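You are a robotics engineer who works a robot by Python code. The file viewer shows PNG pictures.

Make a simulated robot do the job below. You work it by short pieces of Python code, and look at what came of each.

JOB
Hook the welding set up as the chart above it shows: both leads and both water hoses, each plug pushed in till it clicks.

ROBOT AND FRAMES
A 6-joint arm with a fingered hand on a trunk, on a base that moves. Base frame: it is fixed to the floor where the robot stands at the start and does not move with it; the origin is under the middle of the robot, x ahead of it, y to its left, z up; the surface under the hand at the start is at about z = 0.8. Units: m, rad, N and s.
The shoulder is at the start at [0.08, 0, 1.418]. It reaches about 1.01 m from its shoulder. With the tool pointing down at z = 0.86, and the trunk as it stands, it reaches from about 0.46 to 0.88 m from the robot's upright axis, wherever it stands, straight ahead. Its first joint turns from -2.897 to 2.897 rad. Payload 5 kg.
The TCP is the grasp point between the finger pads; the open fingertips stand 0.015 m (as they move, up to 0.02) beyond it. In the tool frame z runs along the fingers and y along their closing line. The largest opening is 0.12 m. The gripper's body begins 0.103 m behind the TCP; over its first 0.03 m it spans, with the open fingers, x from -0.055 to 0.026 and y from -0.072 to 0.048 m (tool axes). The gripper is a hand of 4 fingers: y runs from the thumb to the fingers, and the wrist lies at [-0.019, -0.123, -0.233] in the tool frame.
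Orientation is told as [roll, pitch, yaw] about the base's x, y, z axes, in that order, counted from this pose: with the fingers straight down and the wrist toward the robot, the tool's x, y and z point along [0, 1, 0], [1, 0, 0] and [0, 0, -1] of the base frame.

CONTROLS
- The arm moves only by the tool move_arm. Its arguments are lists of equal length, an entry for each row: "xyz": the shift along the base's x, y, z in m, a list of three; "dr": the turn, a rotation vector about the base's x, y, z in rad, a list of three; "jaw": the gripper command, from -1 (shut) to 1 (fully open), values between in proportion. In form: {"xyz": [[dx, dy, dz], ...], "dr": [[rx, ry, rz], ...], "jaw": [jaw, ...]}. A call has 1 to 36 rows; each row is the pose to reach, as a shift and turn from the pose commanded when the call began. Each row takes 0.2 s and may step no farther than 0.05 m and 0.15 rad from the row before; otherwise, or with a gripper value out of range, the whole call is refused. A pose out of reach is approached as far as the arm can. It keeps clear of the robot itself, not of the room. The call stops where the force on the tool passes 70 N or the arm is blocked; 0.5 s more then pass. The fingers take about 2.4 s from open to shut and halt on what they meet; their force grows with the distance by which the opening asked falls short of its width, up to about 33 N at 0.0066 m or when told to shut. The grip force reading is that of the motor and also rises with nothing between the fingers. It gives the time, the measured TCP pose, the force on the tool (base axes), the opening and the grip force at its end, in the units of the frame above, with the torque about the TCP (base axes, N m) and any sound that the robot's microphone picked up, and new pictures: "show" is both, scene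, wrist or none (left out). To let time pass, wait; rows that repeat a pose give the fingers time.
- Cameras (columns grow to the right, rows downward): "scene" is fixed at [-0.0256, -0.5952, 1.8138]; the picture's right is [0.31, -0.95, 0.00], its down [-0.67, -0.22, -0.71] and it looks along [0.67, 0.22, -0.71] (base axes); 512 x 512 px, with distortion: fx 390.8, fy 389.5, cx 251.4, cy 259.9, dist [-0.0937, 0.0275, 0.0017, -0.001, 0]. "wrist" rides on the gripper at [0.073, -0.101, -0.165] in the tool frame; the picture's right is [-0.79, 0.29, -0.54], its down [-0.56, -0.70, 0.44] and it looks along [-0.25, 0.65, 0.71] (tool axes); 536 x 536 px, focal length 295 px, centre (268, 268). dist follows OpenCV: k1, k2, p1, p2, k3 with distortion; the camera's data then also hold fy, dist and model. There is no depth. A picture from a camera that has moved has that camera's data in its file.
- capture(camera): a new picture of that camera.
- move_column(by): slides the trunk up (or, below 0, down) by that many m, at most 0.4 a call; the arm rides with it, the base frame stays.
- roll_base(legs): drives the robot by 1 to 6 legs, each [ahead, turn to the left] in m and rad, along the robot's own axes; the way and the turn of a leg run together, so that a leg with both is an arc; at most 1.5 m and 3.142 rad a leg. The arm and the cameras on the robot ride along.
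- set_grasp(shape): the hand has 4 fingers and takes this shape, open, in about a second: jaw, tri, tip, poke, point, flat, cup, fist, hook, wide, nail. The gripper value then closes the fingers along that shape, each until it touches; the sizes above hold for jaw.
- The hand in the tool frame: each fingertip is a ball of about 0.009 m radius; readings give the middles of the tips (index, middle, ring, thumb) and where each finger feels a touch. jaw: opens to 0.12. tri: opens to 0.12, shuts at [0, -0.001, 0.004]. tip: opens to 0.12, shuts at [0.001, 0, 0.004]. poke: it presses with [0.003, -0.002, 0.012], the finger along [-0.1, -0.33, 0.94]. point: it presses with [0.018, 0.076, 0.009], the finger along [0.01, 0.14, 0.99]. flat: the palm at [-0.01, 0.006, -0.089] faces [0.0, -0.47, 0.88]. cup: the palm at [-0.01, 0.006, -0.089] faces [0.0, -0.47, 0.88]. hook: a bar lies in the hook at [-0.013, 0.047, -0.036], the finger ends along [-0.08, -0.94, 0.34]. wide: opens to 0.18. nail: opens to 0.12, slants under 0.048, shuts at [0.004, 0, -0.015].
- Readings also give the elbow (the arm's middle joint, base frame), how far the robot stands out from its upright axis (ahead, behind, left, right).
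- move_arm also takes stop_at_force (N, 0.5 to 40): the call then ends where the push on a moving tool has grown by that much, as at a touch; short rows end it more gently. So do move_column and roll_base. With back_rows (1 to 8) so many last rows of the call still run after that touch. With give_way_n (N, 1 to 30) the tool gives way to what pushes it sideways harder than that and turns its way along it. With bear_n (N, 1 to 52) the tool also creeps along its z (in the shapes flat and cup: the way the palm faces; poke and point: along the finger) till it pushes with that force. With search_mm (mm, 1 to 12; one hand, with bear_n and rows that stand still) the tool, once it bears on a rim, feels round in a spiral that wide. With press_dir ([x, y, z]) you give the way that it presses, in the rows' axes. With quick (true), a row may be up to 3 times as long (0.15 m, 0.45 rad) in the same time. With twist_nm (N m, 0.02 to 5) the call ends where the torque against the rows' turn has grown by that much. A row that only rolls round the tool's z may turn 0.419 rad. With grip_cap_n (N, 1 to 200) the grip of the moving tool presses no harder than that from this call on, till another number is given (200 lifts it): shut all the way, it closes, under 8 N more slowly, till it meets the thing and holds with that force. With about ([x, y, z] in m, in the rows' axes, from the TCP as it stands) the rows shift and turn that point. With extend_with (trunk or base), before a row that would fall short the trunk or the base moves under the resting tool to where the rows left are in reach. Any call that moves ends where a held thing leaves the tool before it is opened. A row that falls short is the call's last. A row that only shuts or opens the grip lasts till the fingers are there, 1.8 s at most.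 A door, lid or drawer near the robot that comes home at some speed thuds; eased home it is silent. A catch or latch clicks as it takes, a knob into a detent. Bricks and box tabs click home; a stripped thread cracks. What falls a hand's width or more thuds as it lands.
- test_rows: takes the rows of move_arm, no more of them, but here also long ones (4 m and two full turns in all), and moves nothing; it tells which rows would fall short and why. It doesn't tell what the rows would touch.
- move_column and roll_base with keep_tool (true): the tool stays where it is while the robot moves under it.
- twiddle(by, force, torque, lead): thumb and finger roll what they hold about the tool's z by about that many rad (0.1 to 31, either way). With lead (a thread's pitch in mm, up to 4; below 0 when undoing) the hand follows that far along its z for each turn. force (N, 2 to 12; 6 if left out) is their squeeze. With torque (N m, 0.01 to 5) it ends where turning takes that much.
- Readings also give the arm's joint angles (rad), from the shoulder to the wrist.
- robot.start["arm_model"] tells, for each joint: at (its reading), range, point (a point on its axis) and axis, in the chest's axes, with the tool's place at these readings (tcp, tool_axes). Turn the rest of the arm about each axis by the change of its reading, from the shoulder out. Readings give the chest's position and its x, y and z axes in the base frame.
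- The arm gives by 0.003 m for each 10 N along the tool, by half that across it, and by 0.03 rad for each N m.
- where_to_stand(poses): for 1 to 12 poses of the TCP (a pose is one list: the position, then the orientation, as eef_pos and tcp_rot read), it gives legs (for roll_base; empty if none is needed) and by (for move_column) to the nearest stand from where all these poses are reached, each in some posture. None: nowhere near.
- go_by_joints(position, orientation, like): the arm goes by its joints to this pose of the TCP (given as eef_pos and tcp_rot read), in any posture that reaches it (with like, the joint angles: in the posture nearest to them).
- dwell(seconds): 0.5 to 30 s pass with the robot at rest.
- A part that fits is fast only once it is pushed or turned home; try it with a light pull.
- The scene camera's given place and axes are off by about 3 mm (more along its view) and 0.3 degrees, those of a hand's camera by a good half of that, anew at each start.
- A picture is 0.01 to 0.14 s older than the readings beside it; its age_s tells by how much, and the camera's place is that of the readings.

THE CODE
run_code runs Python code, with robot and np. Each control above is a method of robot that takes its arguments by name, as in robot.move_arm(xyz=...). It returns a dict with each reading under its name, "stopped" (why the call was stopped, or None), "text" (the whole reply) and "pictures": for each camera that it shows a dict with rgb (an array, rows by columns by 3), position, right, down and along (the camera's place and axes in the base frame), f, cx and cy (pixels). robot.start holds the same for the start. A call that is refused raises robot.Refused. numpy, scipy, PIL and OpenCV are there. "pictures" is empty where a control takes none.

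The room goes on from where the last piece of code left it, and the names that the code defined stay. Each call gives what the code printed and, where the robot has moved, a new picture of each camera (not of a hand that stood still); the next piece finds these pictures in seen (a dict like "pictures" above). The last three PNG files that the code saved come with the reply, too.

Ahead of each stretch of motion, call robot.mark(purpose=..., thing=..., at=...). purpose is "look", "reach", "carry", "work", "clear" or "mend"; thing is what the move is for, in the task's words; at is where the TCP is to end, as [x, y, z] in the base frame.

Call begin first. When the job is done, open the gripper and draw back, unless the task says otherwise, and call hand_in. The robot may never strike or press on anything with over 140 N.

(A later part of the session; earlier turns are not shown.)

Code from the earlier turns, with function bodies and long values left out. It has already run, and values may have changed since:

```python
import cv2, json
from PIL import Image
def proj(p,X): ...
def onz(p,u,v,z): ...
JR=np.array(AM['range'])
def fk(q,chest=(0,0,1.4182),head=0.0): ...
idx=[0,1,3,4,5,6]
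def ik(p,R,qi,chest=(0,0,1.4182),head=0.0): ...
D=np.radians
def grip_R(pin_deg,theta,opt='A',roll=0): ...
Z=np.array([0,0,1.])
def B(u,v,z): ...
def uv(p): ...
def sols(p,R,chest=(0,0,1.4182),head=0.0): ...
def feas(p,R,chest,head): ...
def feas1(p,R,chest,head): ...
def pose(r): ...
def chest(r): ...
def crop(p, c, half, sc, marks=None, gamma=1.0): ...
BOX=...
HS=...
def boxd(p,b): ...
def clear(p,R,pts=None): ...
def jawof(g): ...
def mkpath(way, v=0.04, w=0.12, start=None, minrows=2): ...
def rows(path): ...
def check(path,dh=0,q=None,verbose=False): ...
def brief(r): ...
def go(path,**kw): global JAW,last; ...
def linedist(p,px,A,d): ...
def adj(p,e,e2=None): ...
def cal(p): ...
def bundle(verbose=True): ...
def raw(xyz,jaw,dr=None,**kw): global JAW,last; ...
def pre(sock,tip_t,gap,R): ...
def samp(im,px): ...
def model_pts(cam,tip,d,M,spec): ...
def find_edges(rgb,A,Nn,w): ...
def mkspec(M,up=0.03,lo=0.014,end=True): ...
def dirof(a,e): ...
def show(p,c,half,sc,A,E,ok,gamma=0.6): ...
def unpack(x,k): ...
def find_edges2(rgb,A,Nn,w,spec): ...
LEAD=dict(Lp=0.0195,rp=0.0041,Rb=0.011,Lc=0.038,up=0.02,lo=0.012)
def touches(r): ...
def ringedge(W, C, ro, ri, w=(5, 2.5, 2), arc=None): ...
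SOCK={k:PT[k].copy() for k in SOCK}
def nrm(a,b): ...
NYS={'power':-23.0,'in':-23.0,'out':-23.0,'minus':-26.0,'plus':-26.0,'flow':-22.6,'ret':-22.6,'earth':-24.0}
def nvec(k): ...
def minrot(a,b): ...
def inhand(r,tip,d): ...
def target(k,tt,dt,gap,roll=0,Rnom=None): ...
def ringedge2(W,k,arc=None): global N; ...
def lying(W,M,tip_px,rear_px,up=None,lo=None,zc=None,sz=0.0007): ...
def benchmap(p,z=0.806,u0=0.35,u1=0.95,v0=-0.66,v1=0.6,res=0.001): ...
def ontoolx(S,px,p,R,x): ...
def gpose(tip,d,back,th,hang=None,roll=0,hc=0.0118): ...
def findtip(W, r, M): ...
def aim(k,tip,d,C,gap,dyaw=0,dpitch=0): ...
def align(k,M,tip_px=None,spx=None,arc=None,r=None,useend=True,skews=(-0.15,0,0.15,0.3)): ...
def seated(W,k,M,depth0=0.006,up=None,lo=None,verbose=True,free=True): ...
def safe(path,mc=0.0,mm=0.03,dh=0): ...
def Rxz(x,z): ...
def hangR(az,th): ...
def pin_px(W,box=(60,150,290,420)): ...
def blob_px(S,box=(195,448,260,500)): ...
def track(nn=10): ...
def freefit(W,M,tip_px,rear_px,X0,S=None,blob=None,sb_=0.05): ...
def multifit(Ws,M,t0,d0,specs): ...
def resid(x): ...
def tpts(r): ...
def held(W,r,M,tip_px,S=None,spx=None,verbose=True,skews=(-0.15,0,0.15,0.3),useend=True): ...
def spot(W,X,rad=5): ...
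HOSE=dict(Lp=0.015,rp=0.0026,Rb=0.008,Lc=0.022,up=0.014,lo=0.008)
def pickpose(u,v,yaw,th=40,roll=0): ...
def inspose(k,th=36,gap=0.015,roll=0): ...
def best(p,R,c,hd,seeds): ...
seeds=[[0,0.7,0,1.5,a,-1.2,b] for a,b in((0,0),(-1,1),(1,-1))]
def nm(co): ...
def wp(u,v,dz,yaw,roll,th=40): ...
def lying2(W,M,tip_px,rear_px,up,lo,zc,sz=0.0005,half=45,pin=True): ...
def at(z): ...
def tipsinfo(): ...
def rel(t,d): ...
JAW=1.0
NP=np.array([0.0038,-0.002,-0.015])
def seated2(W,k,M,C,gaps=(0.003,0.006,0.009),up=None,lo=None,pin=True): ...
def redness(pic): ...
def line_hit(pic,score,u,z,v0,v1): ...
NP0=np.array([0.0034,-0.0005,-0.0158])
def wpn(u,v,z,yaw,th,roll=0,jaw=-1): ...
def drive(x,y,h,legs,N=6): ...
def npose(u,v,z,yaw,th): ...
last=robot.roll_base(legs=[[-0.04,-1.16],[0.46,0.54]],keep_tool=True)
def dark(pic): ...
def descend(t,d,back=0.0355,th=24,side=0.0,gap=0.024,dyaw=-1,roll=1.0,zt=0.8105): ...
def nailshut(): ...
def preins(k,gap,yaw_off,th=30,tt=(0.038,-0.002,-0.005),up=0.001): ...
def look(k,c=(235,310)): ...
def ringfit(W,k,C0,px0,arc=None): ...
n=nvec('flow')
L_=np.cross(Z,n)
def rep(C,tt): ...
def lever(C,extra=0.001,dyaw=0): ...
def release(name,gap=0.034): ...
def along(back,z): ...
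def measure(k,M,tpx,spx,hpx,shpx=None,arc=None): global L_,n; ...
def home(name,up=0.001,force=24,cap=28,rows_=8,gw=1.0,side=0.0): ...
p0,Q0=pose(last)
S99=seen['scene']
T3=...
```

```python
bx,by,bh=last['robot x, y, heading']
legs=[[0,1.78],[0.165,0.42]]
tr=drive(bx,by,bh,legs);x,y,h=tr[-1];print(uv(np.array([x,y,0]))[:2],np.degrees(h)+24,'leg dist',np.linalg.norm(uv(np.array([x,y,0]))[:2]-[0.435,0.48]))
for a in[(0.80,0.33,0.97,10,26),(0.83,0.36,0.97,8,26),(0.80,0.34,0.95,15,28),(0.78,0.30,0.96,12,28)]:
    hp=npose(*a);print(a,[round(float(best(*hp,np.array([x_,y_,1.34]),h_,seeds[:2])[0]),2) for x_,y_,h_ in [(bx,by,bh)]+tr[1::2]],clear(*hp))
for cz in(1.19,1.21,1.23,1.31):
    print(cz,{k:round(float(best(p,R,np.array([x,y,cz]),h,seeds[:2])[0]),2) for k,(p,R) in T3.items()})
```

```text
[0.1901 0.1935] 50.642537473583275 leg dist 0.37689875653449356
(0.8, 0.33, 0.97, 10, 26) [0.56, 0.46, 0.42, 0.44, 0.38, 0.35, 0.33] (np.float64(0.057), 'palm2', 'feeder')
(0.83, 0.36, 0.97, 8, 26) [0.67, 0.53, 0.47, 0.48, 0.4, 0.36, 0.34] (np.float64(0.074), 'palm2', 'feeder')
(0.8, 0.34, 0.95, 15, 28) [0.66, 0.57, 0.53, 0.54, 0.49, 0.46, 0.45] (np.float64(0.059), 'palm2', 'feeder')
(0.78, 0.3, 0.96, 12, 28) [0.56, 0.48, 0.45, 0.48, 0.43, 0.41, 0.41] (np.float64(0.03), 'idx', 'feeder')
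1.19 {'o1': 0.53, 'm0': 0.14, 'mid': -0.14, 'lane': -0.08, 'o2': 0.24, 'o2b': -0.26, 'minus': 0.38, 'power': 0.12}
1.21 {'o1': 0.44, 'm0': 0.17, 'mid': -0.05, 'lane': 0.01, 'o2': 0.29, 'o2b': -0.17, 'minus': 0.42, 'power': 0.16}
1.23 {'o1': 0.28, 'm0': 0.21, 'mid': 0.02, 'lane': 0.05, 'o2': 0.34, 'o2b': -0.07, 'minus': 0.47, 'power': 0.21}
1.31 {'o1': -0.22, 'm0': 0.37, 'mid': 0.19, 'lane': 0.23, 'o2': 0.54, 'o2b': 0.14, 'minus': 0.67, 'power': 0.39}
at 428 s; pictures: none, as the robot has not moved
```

```python
print(HS);print(BOX);print(SOCK,NYS);print(LEAD,HOSE);print(NP0,NP,JAW)
r=robot.capture(camera='scene');S=r['pictures']['scene'];Image.fromarray(S['rgb']).resize((1024,1024),Image.LANCZOS).save('a.png')
```

```text
{'cam': ([0.073, -0.101, -0.165], 0.02), 'wrist': ([-0.019, -0.123, -0.233], 0.04), 'palm1': ([-0.015, -0.065, -0.165], 0.045), 'palm2': ([-0.015, 0.0, -0.115], 0.042), 'thb': ([0, -0.055, -0.09], 0.028), 'thm': ([0, -0.036, -0.025], 0.012), 'ring': ([-0.036, 0.028, -0.037], 0.0105), 'mid': ([-0.014, 0.034, -0.034], 0.0105), 'idx': ([0.005, 0.045, -0.04], 0.013)}
{'feeder': ([0.806, -0.036, 0.79], [1.11, 0.215, 1.04]), 'fhandle': ([0.89, 0.075, 1.0], [1.04, 0.105, 1.085]), 'inv': ([0.81, -0.253, 0.79], [1.14, -0.058, 1.085]), 'cool': ([0.812, -0.524, 0.79], [1.11, -0.326, 1.01]), 'earth': ([0.497, -0.199, 0.79], [0.615, -0.093, 0.911]), 'bench': ([0.44, -0.64, 0.7], [1.15, 0.545, 0.8]), 'wall': ([1.17, -2, 0], [1.5, 2, 3]), 'nb': ([0.54, 0.68, 0.7], [1.15, 2, 0.85])}
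{'power': array([ 0.8034, -0.1752,  0.8608]), 'in': array([ 0.7696, -0.2524,  0.8608]), 'out': array([ 0.7408, -0.3212,  0.8608]), 'minus': array([ 0.6985, -0.4241,  0.8608]), 'plus': array([ 0.6544, -0.5135,  0.8608]), 'flow': array([ 0.5878, -0.6726,  0.8608]), 'ret': array([ 0.5533, -0.7554,  0.8608]), 'earth': array([ 0.397 , -0.3361,  0.8619])} {'power': -23.0, 'in': -23.0, 'out': -23.0, 'minus': -26.0, 'plus': -26.0, 'flow': -22.6, 'ret': -22.6, 'earth': -24.0}
{'Lp': 0.02, 'rp': 0.0042, 'Rb': 0.0114, 'Lc': 0.038, 'up': 0.02, 'lo': 0.012} {'Lp': 0.015, 'rp': 0.0029, 'Rb': 0.008, 'Lc': 0.022, 'up': 0.022, 'lo': 0.011}
[ 0.0034 -0.0005 -0.0158] [ 0.0038 -0.002  -0.015 ] -1.0
at 428 s; pictures: a.png
```

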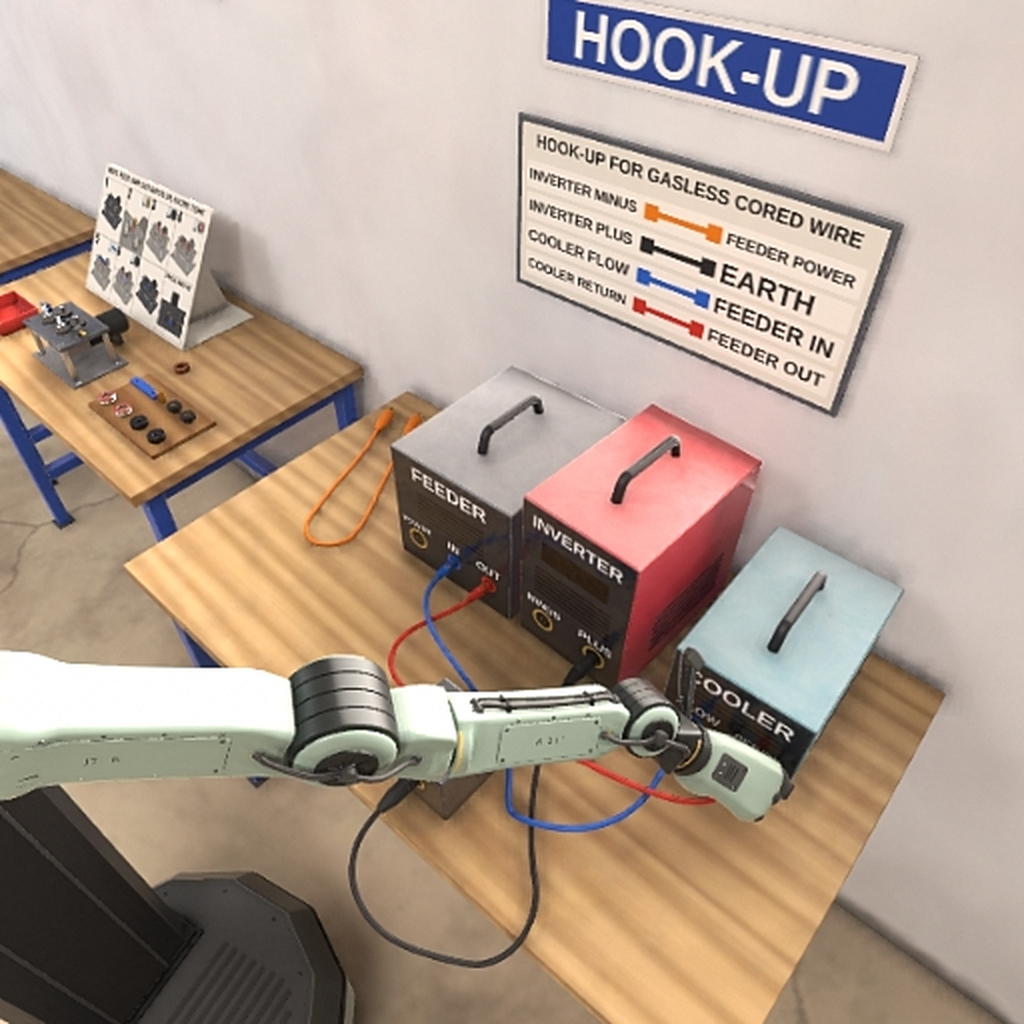

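```python
p0,Q0=pose(last);n=nvec('ret');L_=np.cross(Z,n)
st=(p0-n*0.006+Z*0.016,Q0)
print(uv(st[0]+Q0@NP0))
j=jawof(0.034)
way=[wpn(0.745,-0.465,0.915,-22,27,0,j),wpn(0.70,-0.40,0.965,-20,26,0,j),wpn(0.685,-0.15,0.975,-14,26,0,j),wpn(0.70,0.12,0.975,-2,26,0,j),wpn(0.745,0.29,0.97,6,26,0,j),wpn(0.83,0.36,0.97,8,26,0,j)]
path=mkpath(way,start=st)
check(path,verbose=True)
```

```text
[ 0.7882 -0.4707  0.8783]
[ 0.775 -0.472  0.876] [-0.73  0.85  0.76 -0.32 -0.89  1.17] 0.0 (np.float64(0.034), 'idx', 'cool')
[ 0.747 -0.464  0.902] [-0.73  0.75  1.03 -0.32 -1.06  1.16] 0.0 (np.float64(0.064), 'idx', 'cool')
[ 0.727 -0.44   0.929] [-0.74  0.67  1.25 -0.3  -1.21  1.11] 0.0 (np.float64(0.083), 'idx', 'cool')
[ 0.707 -0.407  0.948] [-0.77  0.6   1.44 -0.3  -1.33  1.07] 0.0 (np.float64(0.102), 'idx', 'cool')
[ 0.695 -0.374  0.952] [-0.8   0.54  1.57 -0.31 -1.4   1.07] 0.0 (np.float64(0.114), 'idx', 'cool')
[ 0.688 -0.336  0.954] [-0.85  0.49  1.66 -0.33 -1.45  1.08] 0.0 (np.float64(0.119), 'idx', 'cool')
[ 0.686 -0.295  0.956] [-0.92  0.45  1.74 -0.36 -1.5   1.11] 0.0 (np.float64(0.095), 'thm', 'earth')
[ 0.686 -0.252  0.958] [-0.99  0.42  1.8  -0.4  -1.54  1.14] 0.0 (np.float64(0.079), 'thm', 'earth')
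[ 0.688 -0.209  0.959] [-1.07  0.39  1.84 -0.43 -1.58  1.18] 0.0 (np.float64(0.074), 'ring', 'earth')
[ 0.689 -0.167  0.959] [-1.15  0.38  1.87 -0.47 -1.61  1.22] 0.0 (np.float64(0.062), 'ring', 'earth')
[ 0.689 -0.127  0.959] [-1.23  0.36  1.9  -0.51 -1.64  1.25] 0.0 (np.float64(0.062), 'ring', 'earth')
[ 0.689 -0.086  0.959] [-1.31  0.35  1.91 -0.53 -1.66  1.28] 0.0 (np.float64(0.063), 'ring', 'earth')
[ 0.69  -0.045  0.959] [-1.39  0.35  1.91 -0.56 -1.68  1.31] 0.0 (np.float64(0.064), 'ring', 'earth')
[ 0.691 -0.004  0.959] [-1.46  0.36  1.9  -0.59 -1.7   1.34] 0.0 (np.float64(0.079), 'ring', 'earth')
[0.694 0.036 0.959] [-1.54  0.37  1.88 -0.61 -1.71  1.37] 0.0 (np.float64(0.097), 'idx', 'feeder')
[0.698 0.076 0.959] [-1.61  0.39  1.85 -0.63 -1.71  1.41] 0.0 (np.float64(0.092), 'idx', 'feeder')
[0.703 0.116 0.959] [-1.68  0.42  1.8  -0.64 -1.71  1.44] 0.0 (np.float64(0.085), 'idx', 'feeder')
[0.709 0.157 0.959] [-1.74  0.46  1.73 -0.66 -1.71  1.48] 0.0 (np.float64(0.078), 'idx', 'feeder')
[0.715 0.2   0.957] [-1.8   0.5   1.65 -0.67 -1.7   1.52] 0.0 (np.float64(0.07), 'idx', 'feeder')
[0.724 0.242 0.956] [-1.85  0.55  1.56 -0.67 -1.67  1.56] 0.0 (np.float64(0.06), 'idx', 'feeder')
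[0.739 0.277 0.954] [-1.89  0.61  1.44 -0.67 -1.63  1.6 ] 0.0 (np.float64(0.046), 'idx', 'feeder')
[0.761 0.306 0.954] [-1.9   0.69  1.29 -0.67 -1.57  1.63] 0.0 (np.float64(0.043), 'idx', 'feeder')
[0.79  0.333 0.954] [-1.91  0.8   1.09 -0.67 -1.49  1.69] 0.0 (np.float64(0.06), 'idx', 'feeder')
[0.818 0.353 0.954] [-1.91  0.92  0.86 -0.67 -1.39  1.75] 0.0 (np.float64(0.071), 'palm2', 'feeder')
[0.834 0.362 0.954] [-1.91  0.99  0.7  -0.68 -1.33  1.8 ] 0.0 (np.float64(0.074), 'palm2', 'feeder')
rows 25 ikerr 0.0000 margin 0.29 jump 0.54 clear (np.float64(0.034), 'idx', 'cool') q end [-1.91  0.99  0.7  -0.68 -1.33  1.8 ]
at 428 s; pictures: none, as the robot has not moved
```

```python
release("red hose plug in RETURN")
j=jawof(0.034)
way=[wpn(0.745,-0.465,0.915,-22,27,0,j),wpn(0.70,-0.40,0.965,-20,26,0,j),wpn(0.685,-0.15,0.975,-14,26,0,j),wpn(0.70,0.12,0.975,-2,26,0,j),wpn(0.745,0.29,0.97,6,26,0,j),wpn(0.83,0.36,0.97,8,26,0,j)]
path=safe(mkpath(way),mc=0.01)
robot.mark(purpose="reach",thing="orange lead plug",at=way[-1][0].tolist())
go(path,show='both')
S=last['pictures']['scene'];W=last['pictures']['wrist']
Image.fromarray(S['rgb']).resize((1024,1024),Image.LANCZOS).save('a.png');Image.fromarray(W['rgb']).resize((1072,1072),Image.LANCZOS).save('b.png')
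```

```text
t 431.7 uvz [ 0.7983 -0.466   0.8622] stopped None F(uvz) [ 0.6 -0.1 -0.1] T [0.03, 0.03, 0.03] gap 0.0344 grip 0.1 q [-0.744, 0.93, 0.0, 0.557, -0.326, -0.77, 1.194]
fingertips: [[0.0035, 0.0258, -0.015], [-0.0119, -0.0036, -0.0557], [-0.0327, -0.0081, -0.0659], [0.0028, -0.0273, -0.0174]]
joints allow a turn about the tool's z of: [0.175, -0.698]
rows 26 ikerr 0.0000 margin 0.29 clear (np.float64(0.029), 'idx', 'cool') q end [-1.91  0.98  0.73 -0.68 -1.34  1.79]
t 438.2 uvz [0.8323 0.3595 0.9535] stopped None F(uvz) [ 0.2 -0.4 -1. ] T [0.0, 0.02, 0.0] gap 0.0344 grip 0.1 q [-1.908, 0.979, 0.0, 0.728, -0.686, -1.347, 1.791]
fingertips: [[0.0035, 0.0258, -0.015], [-0.0119, -0.0036, -0.0557], [-0.0327, -0.0081, -0.0659], [0.0028, -0.0273, -0.0174]]
joints allow a turn about the tool's z of: [0.175, -2.618]
at 438 s; pictures: scene, wrist, a.png, b.png
```

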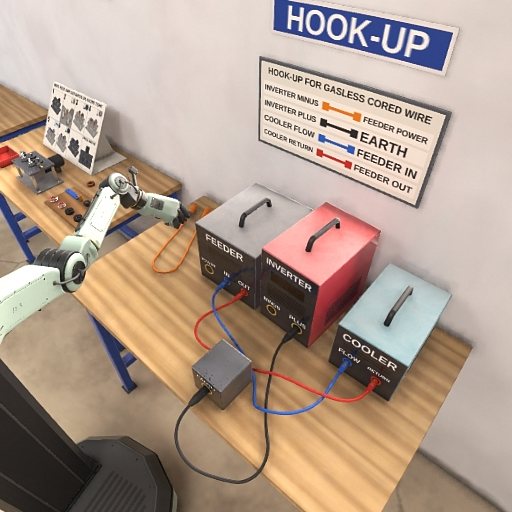

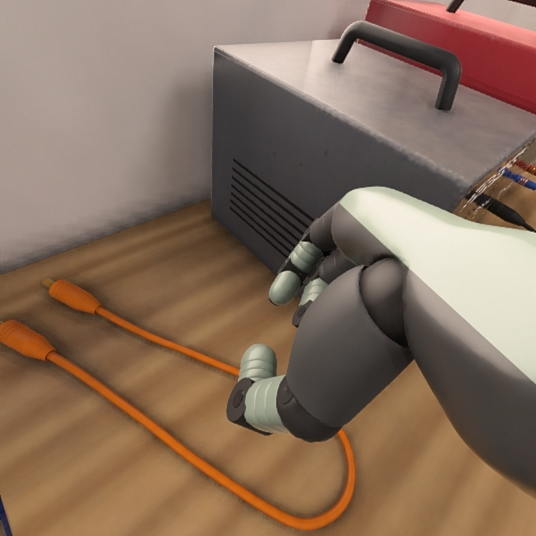

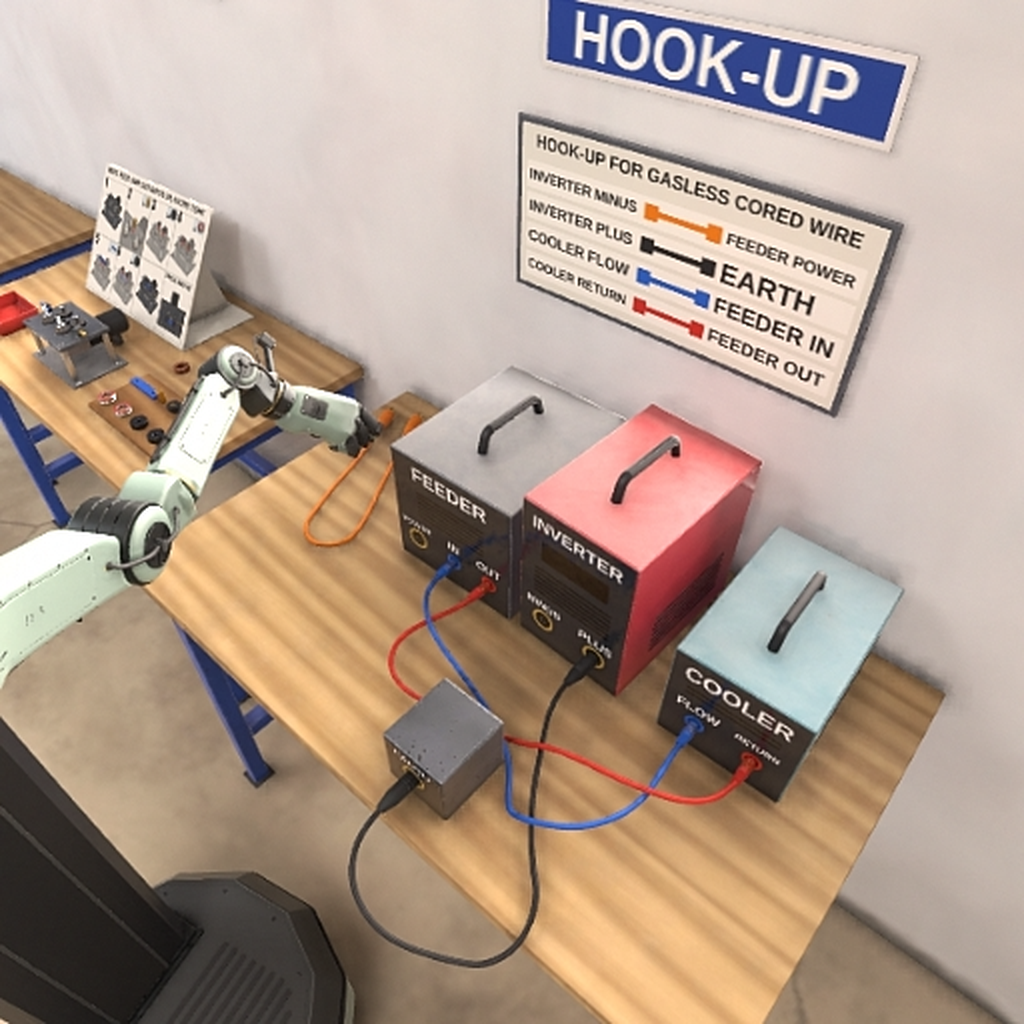

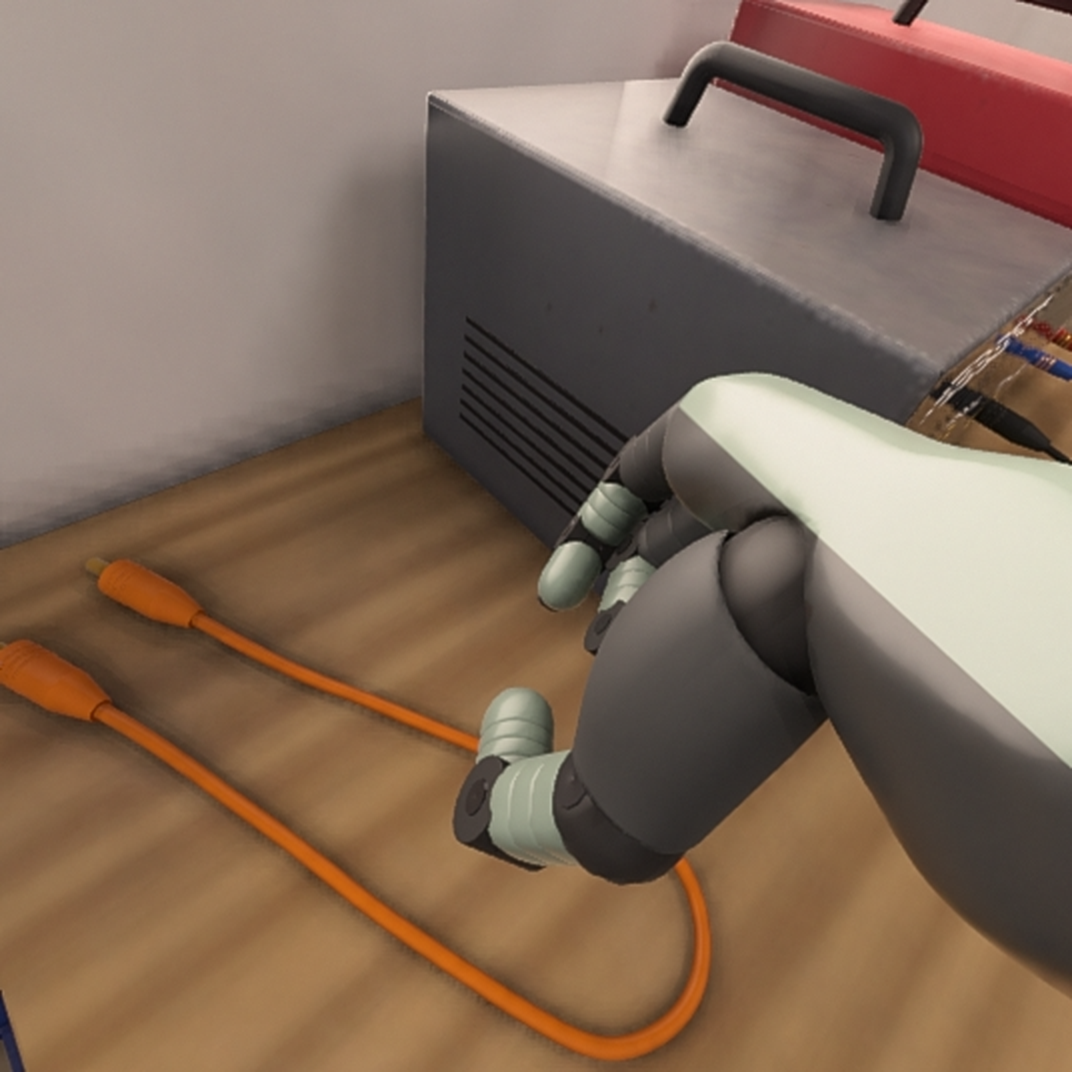

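```python
W0o,S0o=W,S
Image.fromarray(benchmap(W,0.8117,0.62,1.18,0.18,0.62,0.0005)).save('a.png')
Image.fromarray(np.hstack([crop(W,(60,320),60,7,None,0.8),crop(S,(198,212),20,21,None,0.8)])).save('b.png')
```

```text
at 438 s; pictures: a.png, b.png
```

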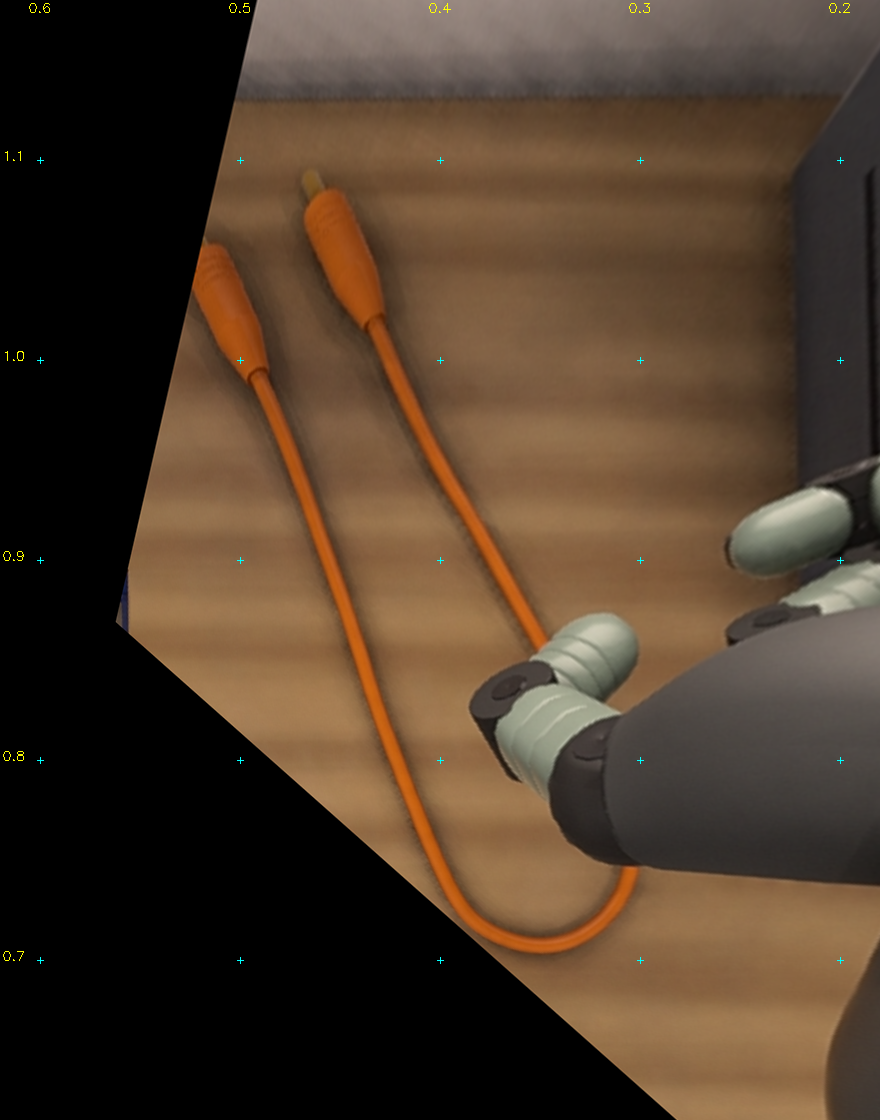

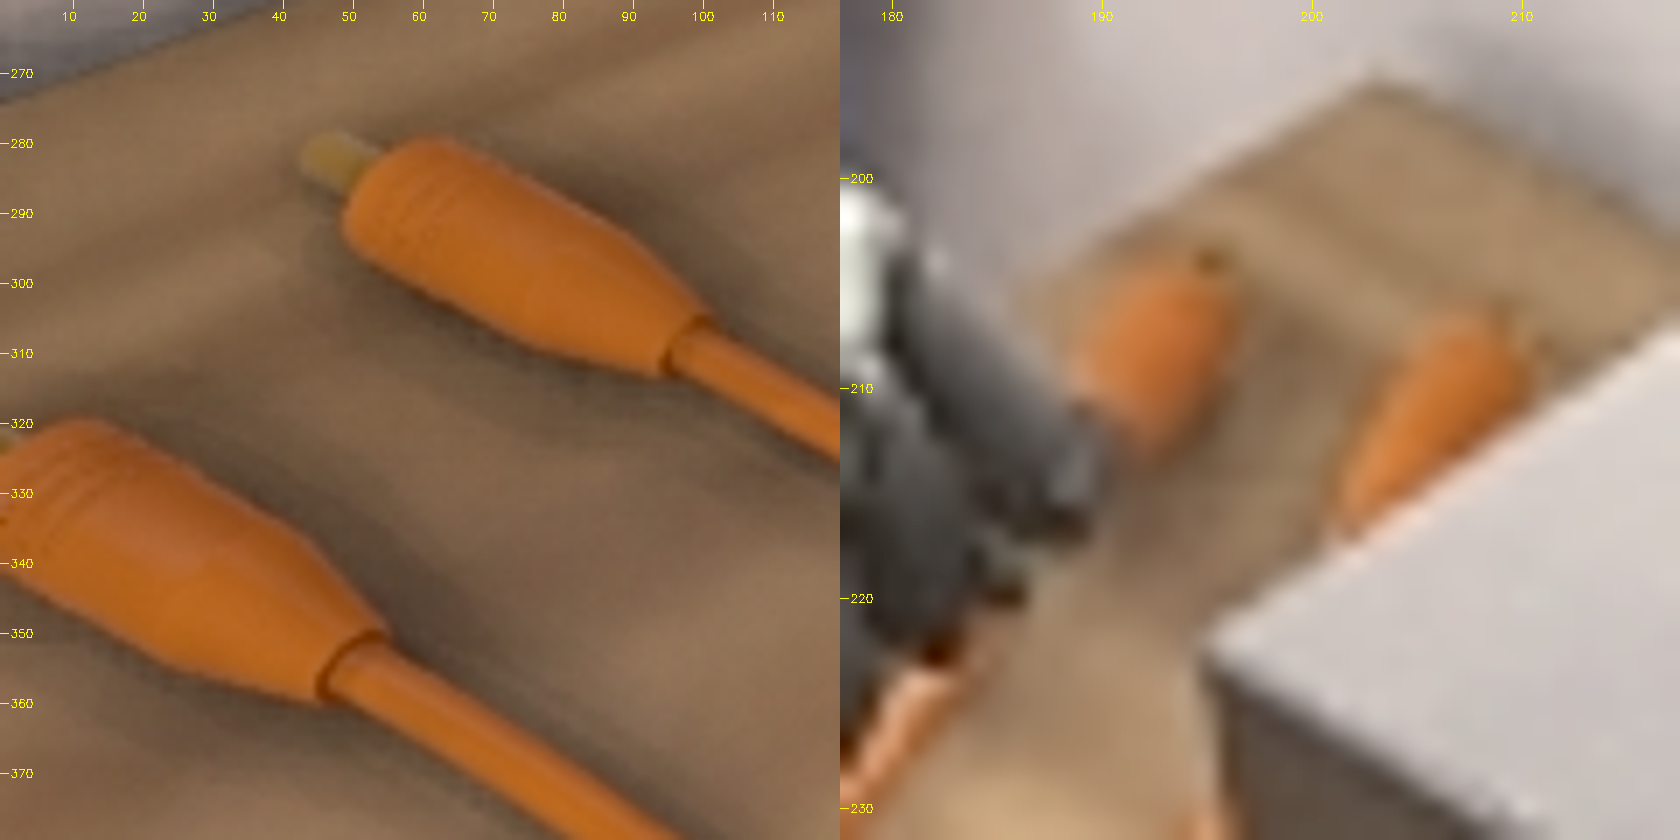

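```python
t1,d1,im=lying2(W,LEAD,(45,281.5),(97.5,309.5),0.03,0.025,0.8117);Image.fromarray(im).save('a.png')
cam=cal(W)
print('rear1',uv(onz(cam,97.5,309.5,0.8117)),'len',np.linalg.norm(onz(cam,97.5,309.5,0.8117)-t1))
r2=onz(cam,50,355.5,0.8117);s2=onz(cam,4,328,0.8117);print('rear2',uv(r2),'sh2',uv(s2),np.degrees(np.arctan2(*(s2-r2)[[1,0]])))
dl=np.cross(Z,d1);print('plug2 rear rel',(r2-t1)@d1,(r2-t1)@dl,'shoulder rel',(s2-t1)@d1,(s2-t1)@dl)
# predicted base after roll
x,y,h=0.0939,0.0581,-1.735
def arc(x,y,h,a,t):
    if abs(t)<1e-6: return x+a*np.cos(h),y+a*np.sin(h),h
    r=a/t;return x+r*(np.sin(h+t)-np.sin(h)),y-r*(np.cos(h+t)-np.cos(h)),h+t
for l in [[0,1.78],[0.165,0.42]]: x,y,h=arc(x,y,h,*l)
print(uv(np.array([x,y,0])),np.degrees(h)+24)
print(chest(last),last['robot x, y, heading'])
print(robot.start['arm_model'].keys() if isinstance(robot.start['arm_model'],dict) else '')
print(JR)
```

```text
tip uvz [1.092  0.4663 0.8107] yaw 0.9 pitch -1.3 | rough yaw 0.0
rear1 [1.0182 0.4336 0.8117] len 0.08070596302918244
rear2 [0.9912 0.4916 0.8117] sh2 [1.05   0.5174 0.8117] -0.34831420419559406
plug2 rear rel -0.0808481926853433 0.06533591062179386 shoulder rel -0.016655254651390505 0.06397242528579192
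[0.1901 0.1935 0.    ] 50.642537473583275
(array([0.0943, 0.0538, 1.3407]), np.float64(-1.7347284597975123)) [0.0939, 0.058, -1.735]
dict_keys(['at', 'range', 'point', 'axis', 'slides', 'tcp', 'tool_axes'])
[[-2.8623  2.8623]
 [-1.1519  2.1642]
 [ 0.      0.    ]
 [ 0.0349  2.5656]
 [-2.8623  2.8623]
 [-2.0071  2.0071]
 [-3.002   3.002 ]]
at 438 s; pictures: a.png
```

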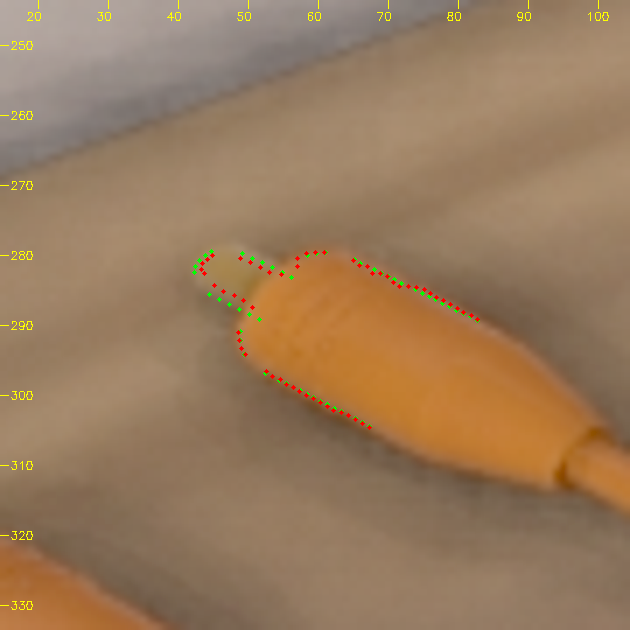

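```python
g1=t1-dirof(np.arctan2(d1[1],d1[0]),0)*0.053
robot.mark(purpose="reach",thing="orange lead plug",at=[float(g1[0]),float(g1[1]),0.80])
last=robot.roll_base(legs=[[0,1.78],[0.165,0.42]],keep_tool=True);brief(last);print(last['text'])
x,y,h=last['robot x, y, heading'];print(uv(np.array([x,y,0])),np.degrees(h)+24)
```

```text
t 456.6 uvz [0.8362 0.3561 0.9542] stopped None F(uvz) [ 0.7 -0.3  0. ] T [-0.03, 0.0, 0.03] gap 0.0344 grip 0.0 q [0.518, 0.312, 0.0, 1.958, -0.539, -1.676, 1.281]
fingertips: [[0.0035, 0.0258, -0.015], [-0.0119, -0.0036, -0.0557], [-0.0327, -0.0081, -0.0659], [0.0028, -0.0273, -0.0174]]
time: 456.6
eef_pos: [0.9088, -0.0148, 0.9542]
tcp_rot: [0.45, 0.003, -1.434]
force: [0.5, -0.5, 0.0]
torque: [-0.03, 0.0, 0.03]
finger_gap: 0.0344
grasp_force: 0.0
shape: nail
fingertips: [[0.0035, 0.0258, -0.015], [-0.0119, -0.0036, -0.0557], [-0.0327, -0.0081, -0.0659], [0.0028, -0.0273, -0.0174]]
joint angles: [0.518, 0.312, 0.0, 1.958, -0.539, -1.676, 1.281]
elbow: [0.4887, 0.1113, 0.9625]
trunk travel left (down, up): [-0.621, 0.219]
robot x, y, heading: [0.2613, 0.0948, 0.438]
stands out: [0.587, 0.296, 0.338, 0.445]
chest position: [0.256, 0.0912, 1.3426]
chest axes: [[0.9055, 0.4243, -0.0001], [-0.4243, 0.9055, 0.0001], [0.0001, 0.0, 1.0]]
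[0.2002 0.1929 0.    ] 49.095551426730054
at 457 s; pictures: scene, wrist
```

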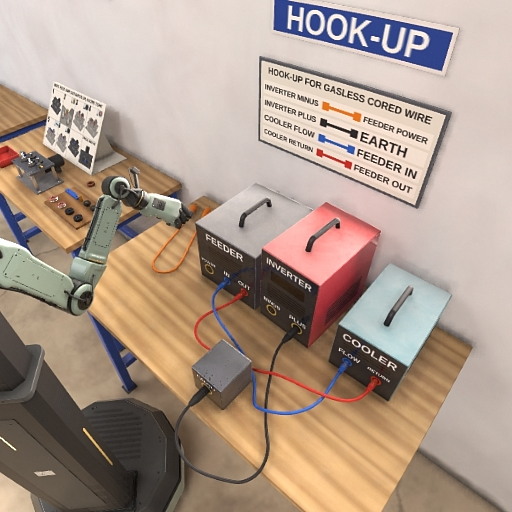

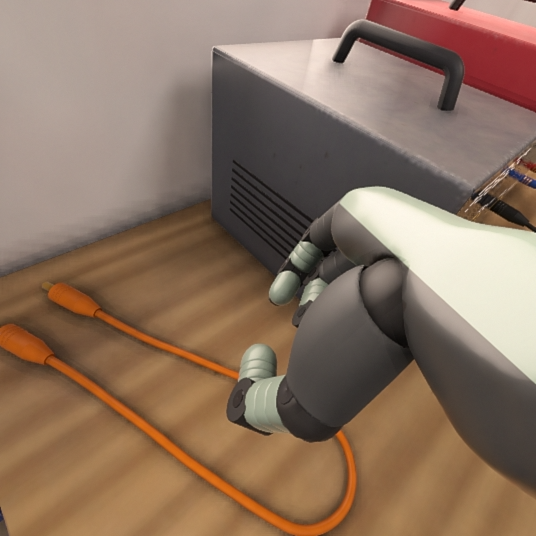

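```python
W=last['pictures'].get('wrist') or seen['wrist']
t1b,d1b,im=lying2(W,LEAD,(43.5,285),(97,313.5),0.03,0.025,0.8117);Image.fromarray(im).save('a.png')
c,hd=chest(last);qn=np.array(last['joint angles'])
gu=uv(t1b-dirof(np.arctan2(d1b[1],d1b[0]),0)*0.053);print(gu)
for cz in(1.34,1.30,1.27,1.24,1.20,1.16):
  for th in(20,24):
    p,R,_=wpn(gu[0],gu[1],0.8155,0.5,th)
    cc=np.r_[c[:2],cz];q,e=ik(p,R,qn,cc,hd);pts=fk(q,cc,hd)[2]
    print(cz,th,q[idx].round(2),round(e,4),'elbow',uv(pts[3]),sorted([(round(boxd(x,b)-r_,3),k,nn) for k,x,r_ in [('elbow',pts[3],0.07),('j6',pts[5],0.065),('fore',(pts[3]+pts[5])/2,0.05),('cam',p+R@np.array(HS['cam'][0]),0.02)] for nn,b in BOX.items()])[:2])
for u_,v_,z_,yw,th in [(0.735,-0.103,0.865,-23,26),(0.76,-0.103,0.865,-23,26),(0.785,-0.103,0.865,-23,26),(0.75,0.167,0.865,-20,26),(0.72,0.25,0.875,-22,24),(0.85,0.36,0.86,-8,22)]:
  for cz in(1.40,1.34,1.30,1.24):
    p,R,_=wpn(u_,v_,z_,yw,th);cc=np.r_[c[:2],cz];q,e=ik(p,R,qn,cc,hd);pts=fk(q,cc,hd)[2]
    print((u_,v_),cz,q[idx].round(2),round(e,4),'elbow',uv(pts[3]),sorted([(round(boxd(x,b)-r_,3),k,nn) for k,x,r_ in [('elbow',pts[3],0.07),('j6',pts[5],0.065),('fore',(pts[3]+pts[5])/2,0.05)] for nn,b in BOX.items()])[:1])
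```

```text
tip uvz [1.0906 0.4653 0.8108] yaw 1.8 pitch -1.1 | rough yaw 0.4
[1.0429 0.4423 0.8108]
1.34 20 [ 0.48  1.03  0.21 -0.76 -0.97  1.99] 0.025 elbow [0.5924 0.3843 1.165 ] [(np.float64(0.136), 'cam', 'wall'), (np.float64(0.154), 'j6', 'bench')]
1.34 24 [ 0.48  1.02  0.21 -0.8  -0.93  2.06] 0.0175 elbow [0.5901 0.3837 1.1602] [(np.float64(0.145), 'j6', 'bench'), (np.float64(0.146), 'cam', 'wall')]
1.3 20 [ 0.47  1.09  0.21 -0.74 -1.03  1.95] 0.0112 elbow [0.5998 0.3889 1.1444] [(np.float64(0.136), 'cam', 'wall'), (np.float64(0.149), 'j6', 'bench')]
1.3 24 [ 0.47  1.07  0.21 -0.78 -0.99  2.01] 0.0032 elbow [0.5977 0.3886 1.1396] [(np.float64(0.14), 'j6', 'bench'), (np.float64(0.146), 'cam', 'wall')]
1.27 20 [ 0.47  1.13  0.21 -0.73 -1.08  1.92] 0.0022 elbow [0.6049 0.392  1.1296] [(np.float64(0.136), 'cam', 'wall'), (np.float64(0.147), 'j6', 'bench')]
1.27 24 [ 0.47  0.98  0.49 -0.7  -1.14  1.86] 0.0 elbow [0.5826 0.3829 1.0761] [(np.float64(0.14), 'j6', 'bench'), (np.float64(0.146), 'cam', 'wall')]
1.24 20 [ 0.47  1.04  0.49 -0.68 -1.23  1.78] 0.0 elbow [0.5921 0.387  1.0666] [(np.float64(0.136), 'cam', 'wall'), (np.float64(0.147), 'j6', 'bench')]
1.24 24 [ 0.47  0.95  0.64 -0.67 -1.23  1.78] 0.0 elbow [0.5769 0.3806 1.035 ] [(np.float64(0.14), 'j6', 'bench'), (np.float64(0.146), 'cam', 'wall')]
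1.2 20 [ 0.47  1.01  0.65 -0.65 -1.34  1.69] 0.0 elbow [0.588  0.3854 1.0176] [(np.float64(0.136), 'cam', 'wall'), (np.float64(0.147), 'j6', 'bench')]
1.2 24 [ 0.47  0.94  0.77 -0.65 -1.33  1.7 ] 0.0 elbow [0.5758 0.3801 0.993 ] [(np.float64(0.123), 'elbow', 'bench'), (np.float64(0.14), 'j6', 'bench')]
1.16 20 [ 0.47  1.02  0.76 -0.64 -1.43  1.62] 0.0 elbow [0.5893 0.3859 0.9804] [(np.float64(0.11), 'elbow', 'bench'), (np.float64(0.136), 'cam', 'wall')]
1.16 24 [ 0.47  0.96  0.86 -0.64 -1.41  1.64] 0.0 elbow [0.5785 0.3812 0.9582] [(np.float64(0.088), 'elbow', 'bench'), (np.float64(0.131), 'fore', 'bench')]
(0.735, -0.103) 1.4 [ 1.42  0.14  1.68 -0.35 -1.14  1.18] 0.0 elbow [0.33   0.1971 1.0025] [(np.float64(0.113), 'j6', 'earth')]
(0.735, -0.103) 1.34 [ 1.42  0.17  1.82 -0.33 -1.3   1.12] 0.0 elbow [0.341  0.1903 0.9458] [(np.float64(0.106), 'elbow', 'bench')]
(0.735, -0.103) 1.3 [ 1.42  0.21  1.9  -0.32 -1.4   1.08] 0.0 elbow [0.3527 0.1829 0.9099] [(np.float64(0.07), 'elbow', 'bench')]
(0.735, -0.103) 1.24 [ 1.42  0.28  1.99 -0.32 -1.56  1.03] 0.0 elbow [0.3762 0.1682 0.8597] [(np.float64(0.017), 'elbow', 'bench')]
(0.76, -0.103) 1.4 [ 1.39  0.19  1.61 -0.38 -1.13  1.22] 0.0 elbow [0.3493 0.1891 1.008 ] [(np.float64(0.099), 'j6', 'feeder')]
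(0.76, -0.103) 1.34 [ 1.39  0.22  1.75 -0.35 -1.29  1.15] 0.0 elbow [0.3595 0.1831 0.9518] [(np.float64(0.099), 'j6', 'feeder')]
(0.76, -0.103) 1.3 [ 1.39  0.26  1.83 -0.34 -1.39  1.12] 0.0 elbow [0.3706 0.1766 0.9162] [(np.float64(0.065), 'elbow', 'bench')]
(0.76, -0.103) 1.24 [ 1.39  0.33  1.92 -0.34 -1.55  1.06] 0.0 elbow [0.393  0.1634 0.8668] [(np.float64(0.012), 'elbow', 'bench')]
(0.785, -0.103) 1.4 [ 1.36  0.25  1.54 -0.4  -1.12  1.25] 0.0 elbow [0.3691 0.1816 1.0149] [(np.float64(0.074), 'j6', 'feeder')]
(0.785, -0.103) 1.34 [ 1.36  0.27  1.68 -0.37 -1.28  1.19] 0.0 elbow [0.3784 0.1765 0.9588] [(np.float64(0.074), 'j6', 'feeder')]
(0.785, -0.103) 1.3 [ 1.36  0.31  1.76 -0.36 -1.38  1.15] 0.0 elbow [0.3888 0.1708 0.9236] [(np.float64(0.064), 'elbow', 'bench')]
(0.785, -0.103) 1.24 [ 1.36  0.37  1.85 -0.36 -1.53  1.09] 0.0 elbow [0.4099 0.1592 0.8748] [(np.float64(0.011), 'elbow', 'bench')]
(0.75, 0.167) 1.4 [ 0.77  0.01  1.85 -0.66 -1.44  1.69] 0.0 elbow [0.29   0.2515 0.9932] [(np.float64(0.127), 'j6', 'feeder')]
(0.75, 0.167) 1.34 [ 0.77  0.04  1.98 -0.65 -1.58  1.58] 0.0 elbow [0.3051 0.2528 0.9351] [(np.float64(0.121), 'elbow', 'bench')]
(0.75, 0.167) 1.3 [ 0.77  0.08  2.06 -0.66 -1.68  1.51] 0.0 elbow [0.321  0.2542 0.8976] [(np.float64(0.084), 'elbow', 'bench')]
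(0.75, 0.167) 1.24 [ 0.77  0.16  2.16 -0.68 -1.82  1.4 ] 0.0 elbow [0.3534 0.2571 0.8448] [(np.float64(0.028), 'elbow', 'bench')]
(0.72, 0.25) 1.4 [ 0.53  0.01  1.88 -0.74 -1.67  1.84] 0.0 elbow [0.2894 0.2615 0.9934] [(np.float64(0.175), 'elbow', 'bench')]
(0.72, 0.25) 1.34 [ 0.53  0.05  2.02 -0.76 -1.8   1.72] 0.0 elbow [0.3061 0.2672 0.9356] [(np.float64(0.121), 'elbow', 'bench')]
(0.72, 0.25) 1.3 [ 0.53  0.1   2.09 -0.78 -1.89  1.63] 0.0 elbow [0.3228 0.2728 0.8987] [(np.float64(0.083), 'elbow', 'bench')]
(0.72, 0.25) 1.24 [ 0.53  0.18  2.19 -0.83 -2.01  1.49] 0.0011 elbow [0.3551 0.2836 0.8468] [(np.float64(0.027), 'elbow', 'bench')]
(0.85, 0.36) 1.4 [ 0.45  0.33  1.43 -0.69 -1.49  1.79] 0.0 elbow [0.4042 0.3146 1.0277] [(np.float64(0.161), 'elbow', 'bench')]
(0.85, 0.36) 1.34 [ 0.45  0.35  1.57 -0.69 -1.62  1.68] 0.0 elbow [0.4123 0.3181 0.9719] [(np.float64(0.104), 'elbow', 'bench')]
(0.85, 0.36) 1.3 [ 0.45  0.38  1.65 -0.69 -1.7   1.62] 0.0 elbow [0.4219 0.3222 0.9371] [(np.float64(0.068), 'elbow', 'bench')]
(0.85, 0.36) 1.24 [ 0.45  0.44  1.74 -0.71 -1.82  1.51] 0.0 elbow [0.4417 0.3308 0.8891] [(np.float64(0.019), 'elbow', 'bench')]
at 457 s; pictures: a.png
```

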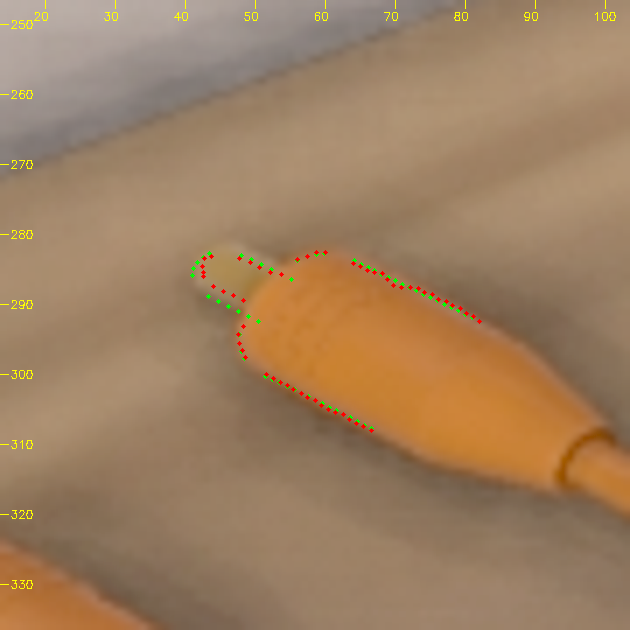

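```python
tt1=(t1+t1b)/2;yaw1=1.0;dh=dirof(D(yaw1),0);g=tt1-dh*0.053-np.cross(Z,dh)*0.002;gu=uv(g)
j=jawof(0.032)
way=[wpn(gu[0]-0.004,gu[1]-0.002,0.945,yaw1,21,0,j)]
path=safe(mkpath(way),mc=0.02)
robot.mark(purpose="reach",thing="orange lead plug",at=(np.r_[g[:2],0.8155]-way[0][1]@NP0).tolist())
go(path)
last=robot.move_column(by=-0.10);brief(last);tipsinfo();print(chest(last))
r=robot.capture(camera='wrist');W=r['pictures']['wrist']
c1=proj(cal(W),[tt1,tt1-dh*0.081]);print(c1)
Image.fromarray(W['rgb']).resize((1072,1072),Image.LANCZOS).save('b.png')
Image.fromarray(crop(W,c1.mean(0),70,7,c1,0.8)).save('a.png')
```

```text
rows 7 ikerr 0.0000 margin 0.35 clear (np.float64(0.074), 'palm2', 'feeder') q end [ 0.48  0.97  0.7  -0.65 -1.32  1.69]
t 459.1 uvz [1.0431 0.4411 0.9283] stopped None F(uvz) [ 0.3 -0.2 -0.3] T [-0.03, -0.01, 0.01] gap 0.0331 grip 0.1 q [0.475, 0.972, 0.0, 0.696, -0.648, -1.325, 1.693]
fingertips: [[0.0035, 0.0258, -0.015], [-0.0119, -0.0036, -0.0557], [-0.0327, -0.0081, -0.0659], [0.0027, -0.026, -0.0173]]
joints allow a turn about the tool's z of: [0.175, -2.443]
t 460.9 uvz [1.0425 0.4405 0.8296] stopped None F(uvz) [0.1 0.2 0.5] T [-0.01, 0.02, 0.04] gap 0.0331 grip 0.1 q [0.475, 0.97, 0.0, 0.705, -0.648, -1.328, 1.689]
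fingertips: [[0.0035, 0.0258, -0.015], [-0.0119, -0.0036, -0.0557], [-0.0327, -0.0081, -0.0659], [0.0027, -0.026, -0.0173]]
tips [array([1.0514, 0.4162, 0.8448]), array([1.0281, 0.4625, 0.8467])] touch []
(array([0.2557, 0.0926, 1.2415]), np.float64(0.4377508363016024))
[[187.2346 318.3546]
 [290.2654 359.3369]]
at 461 s; pictures: scene, wrist, b.png, a.png
```

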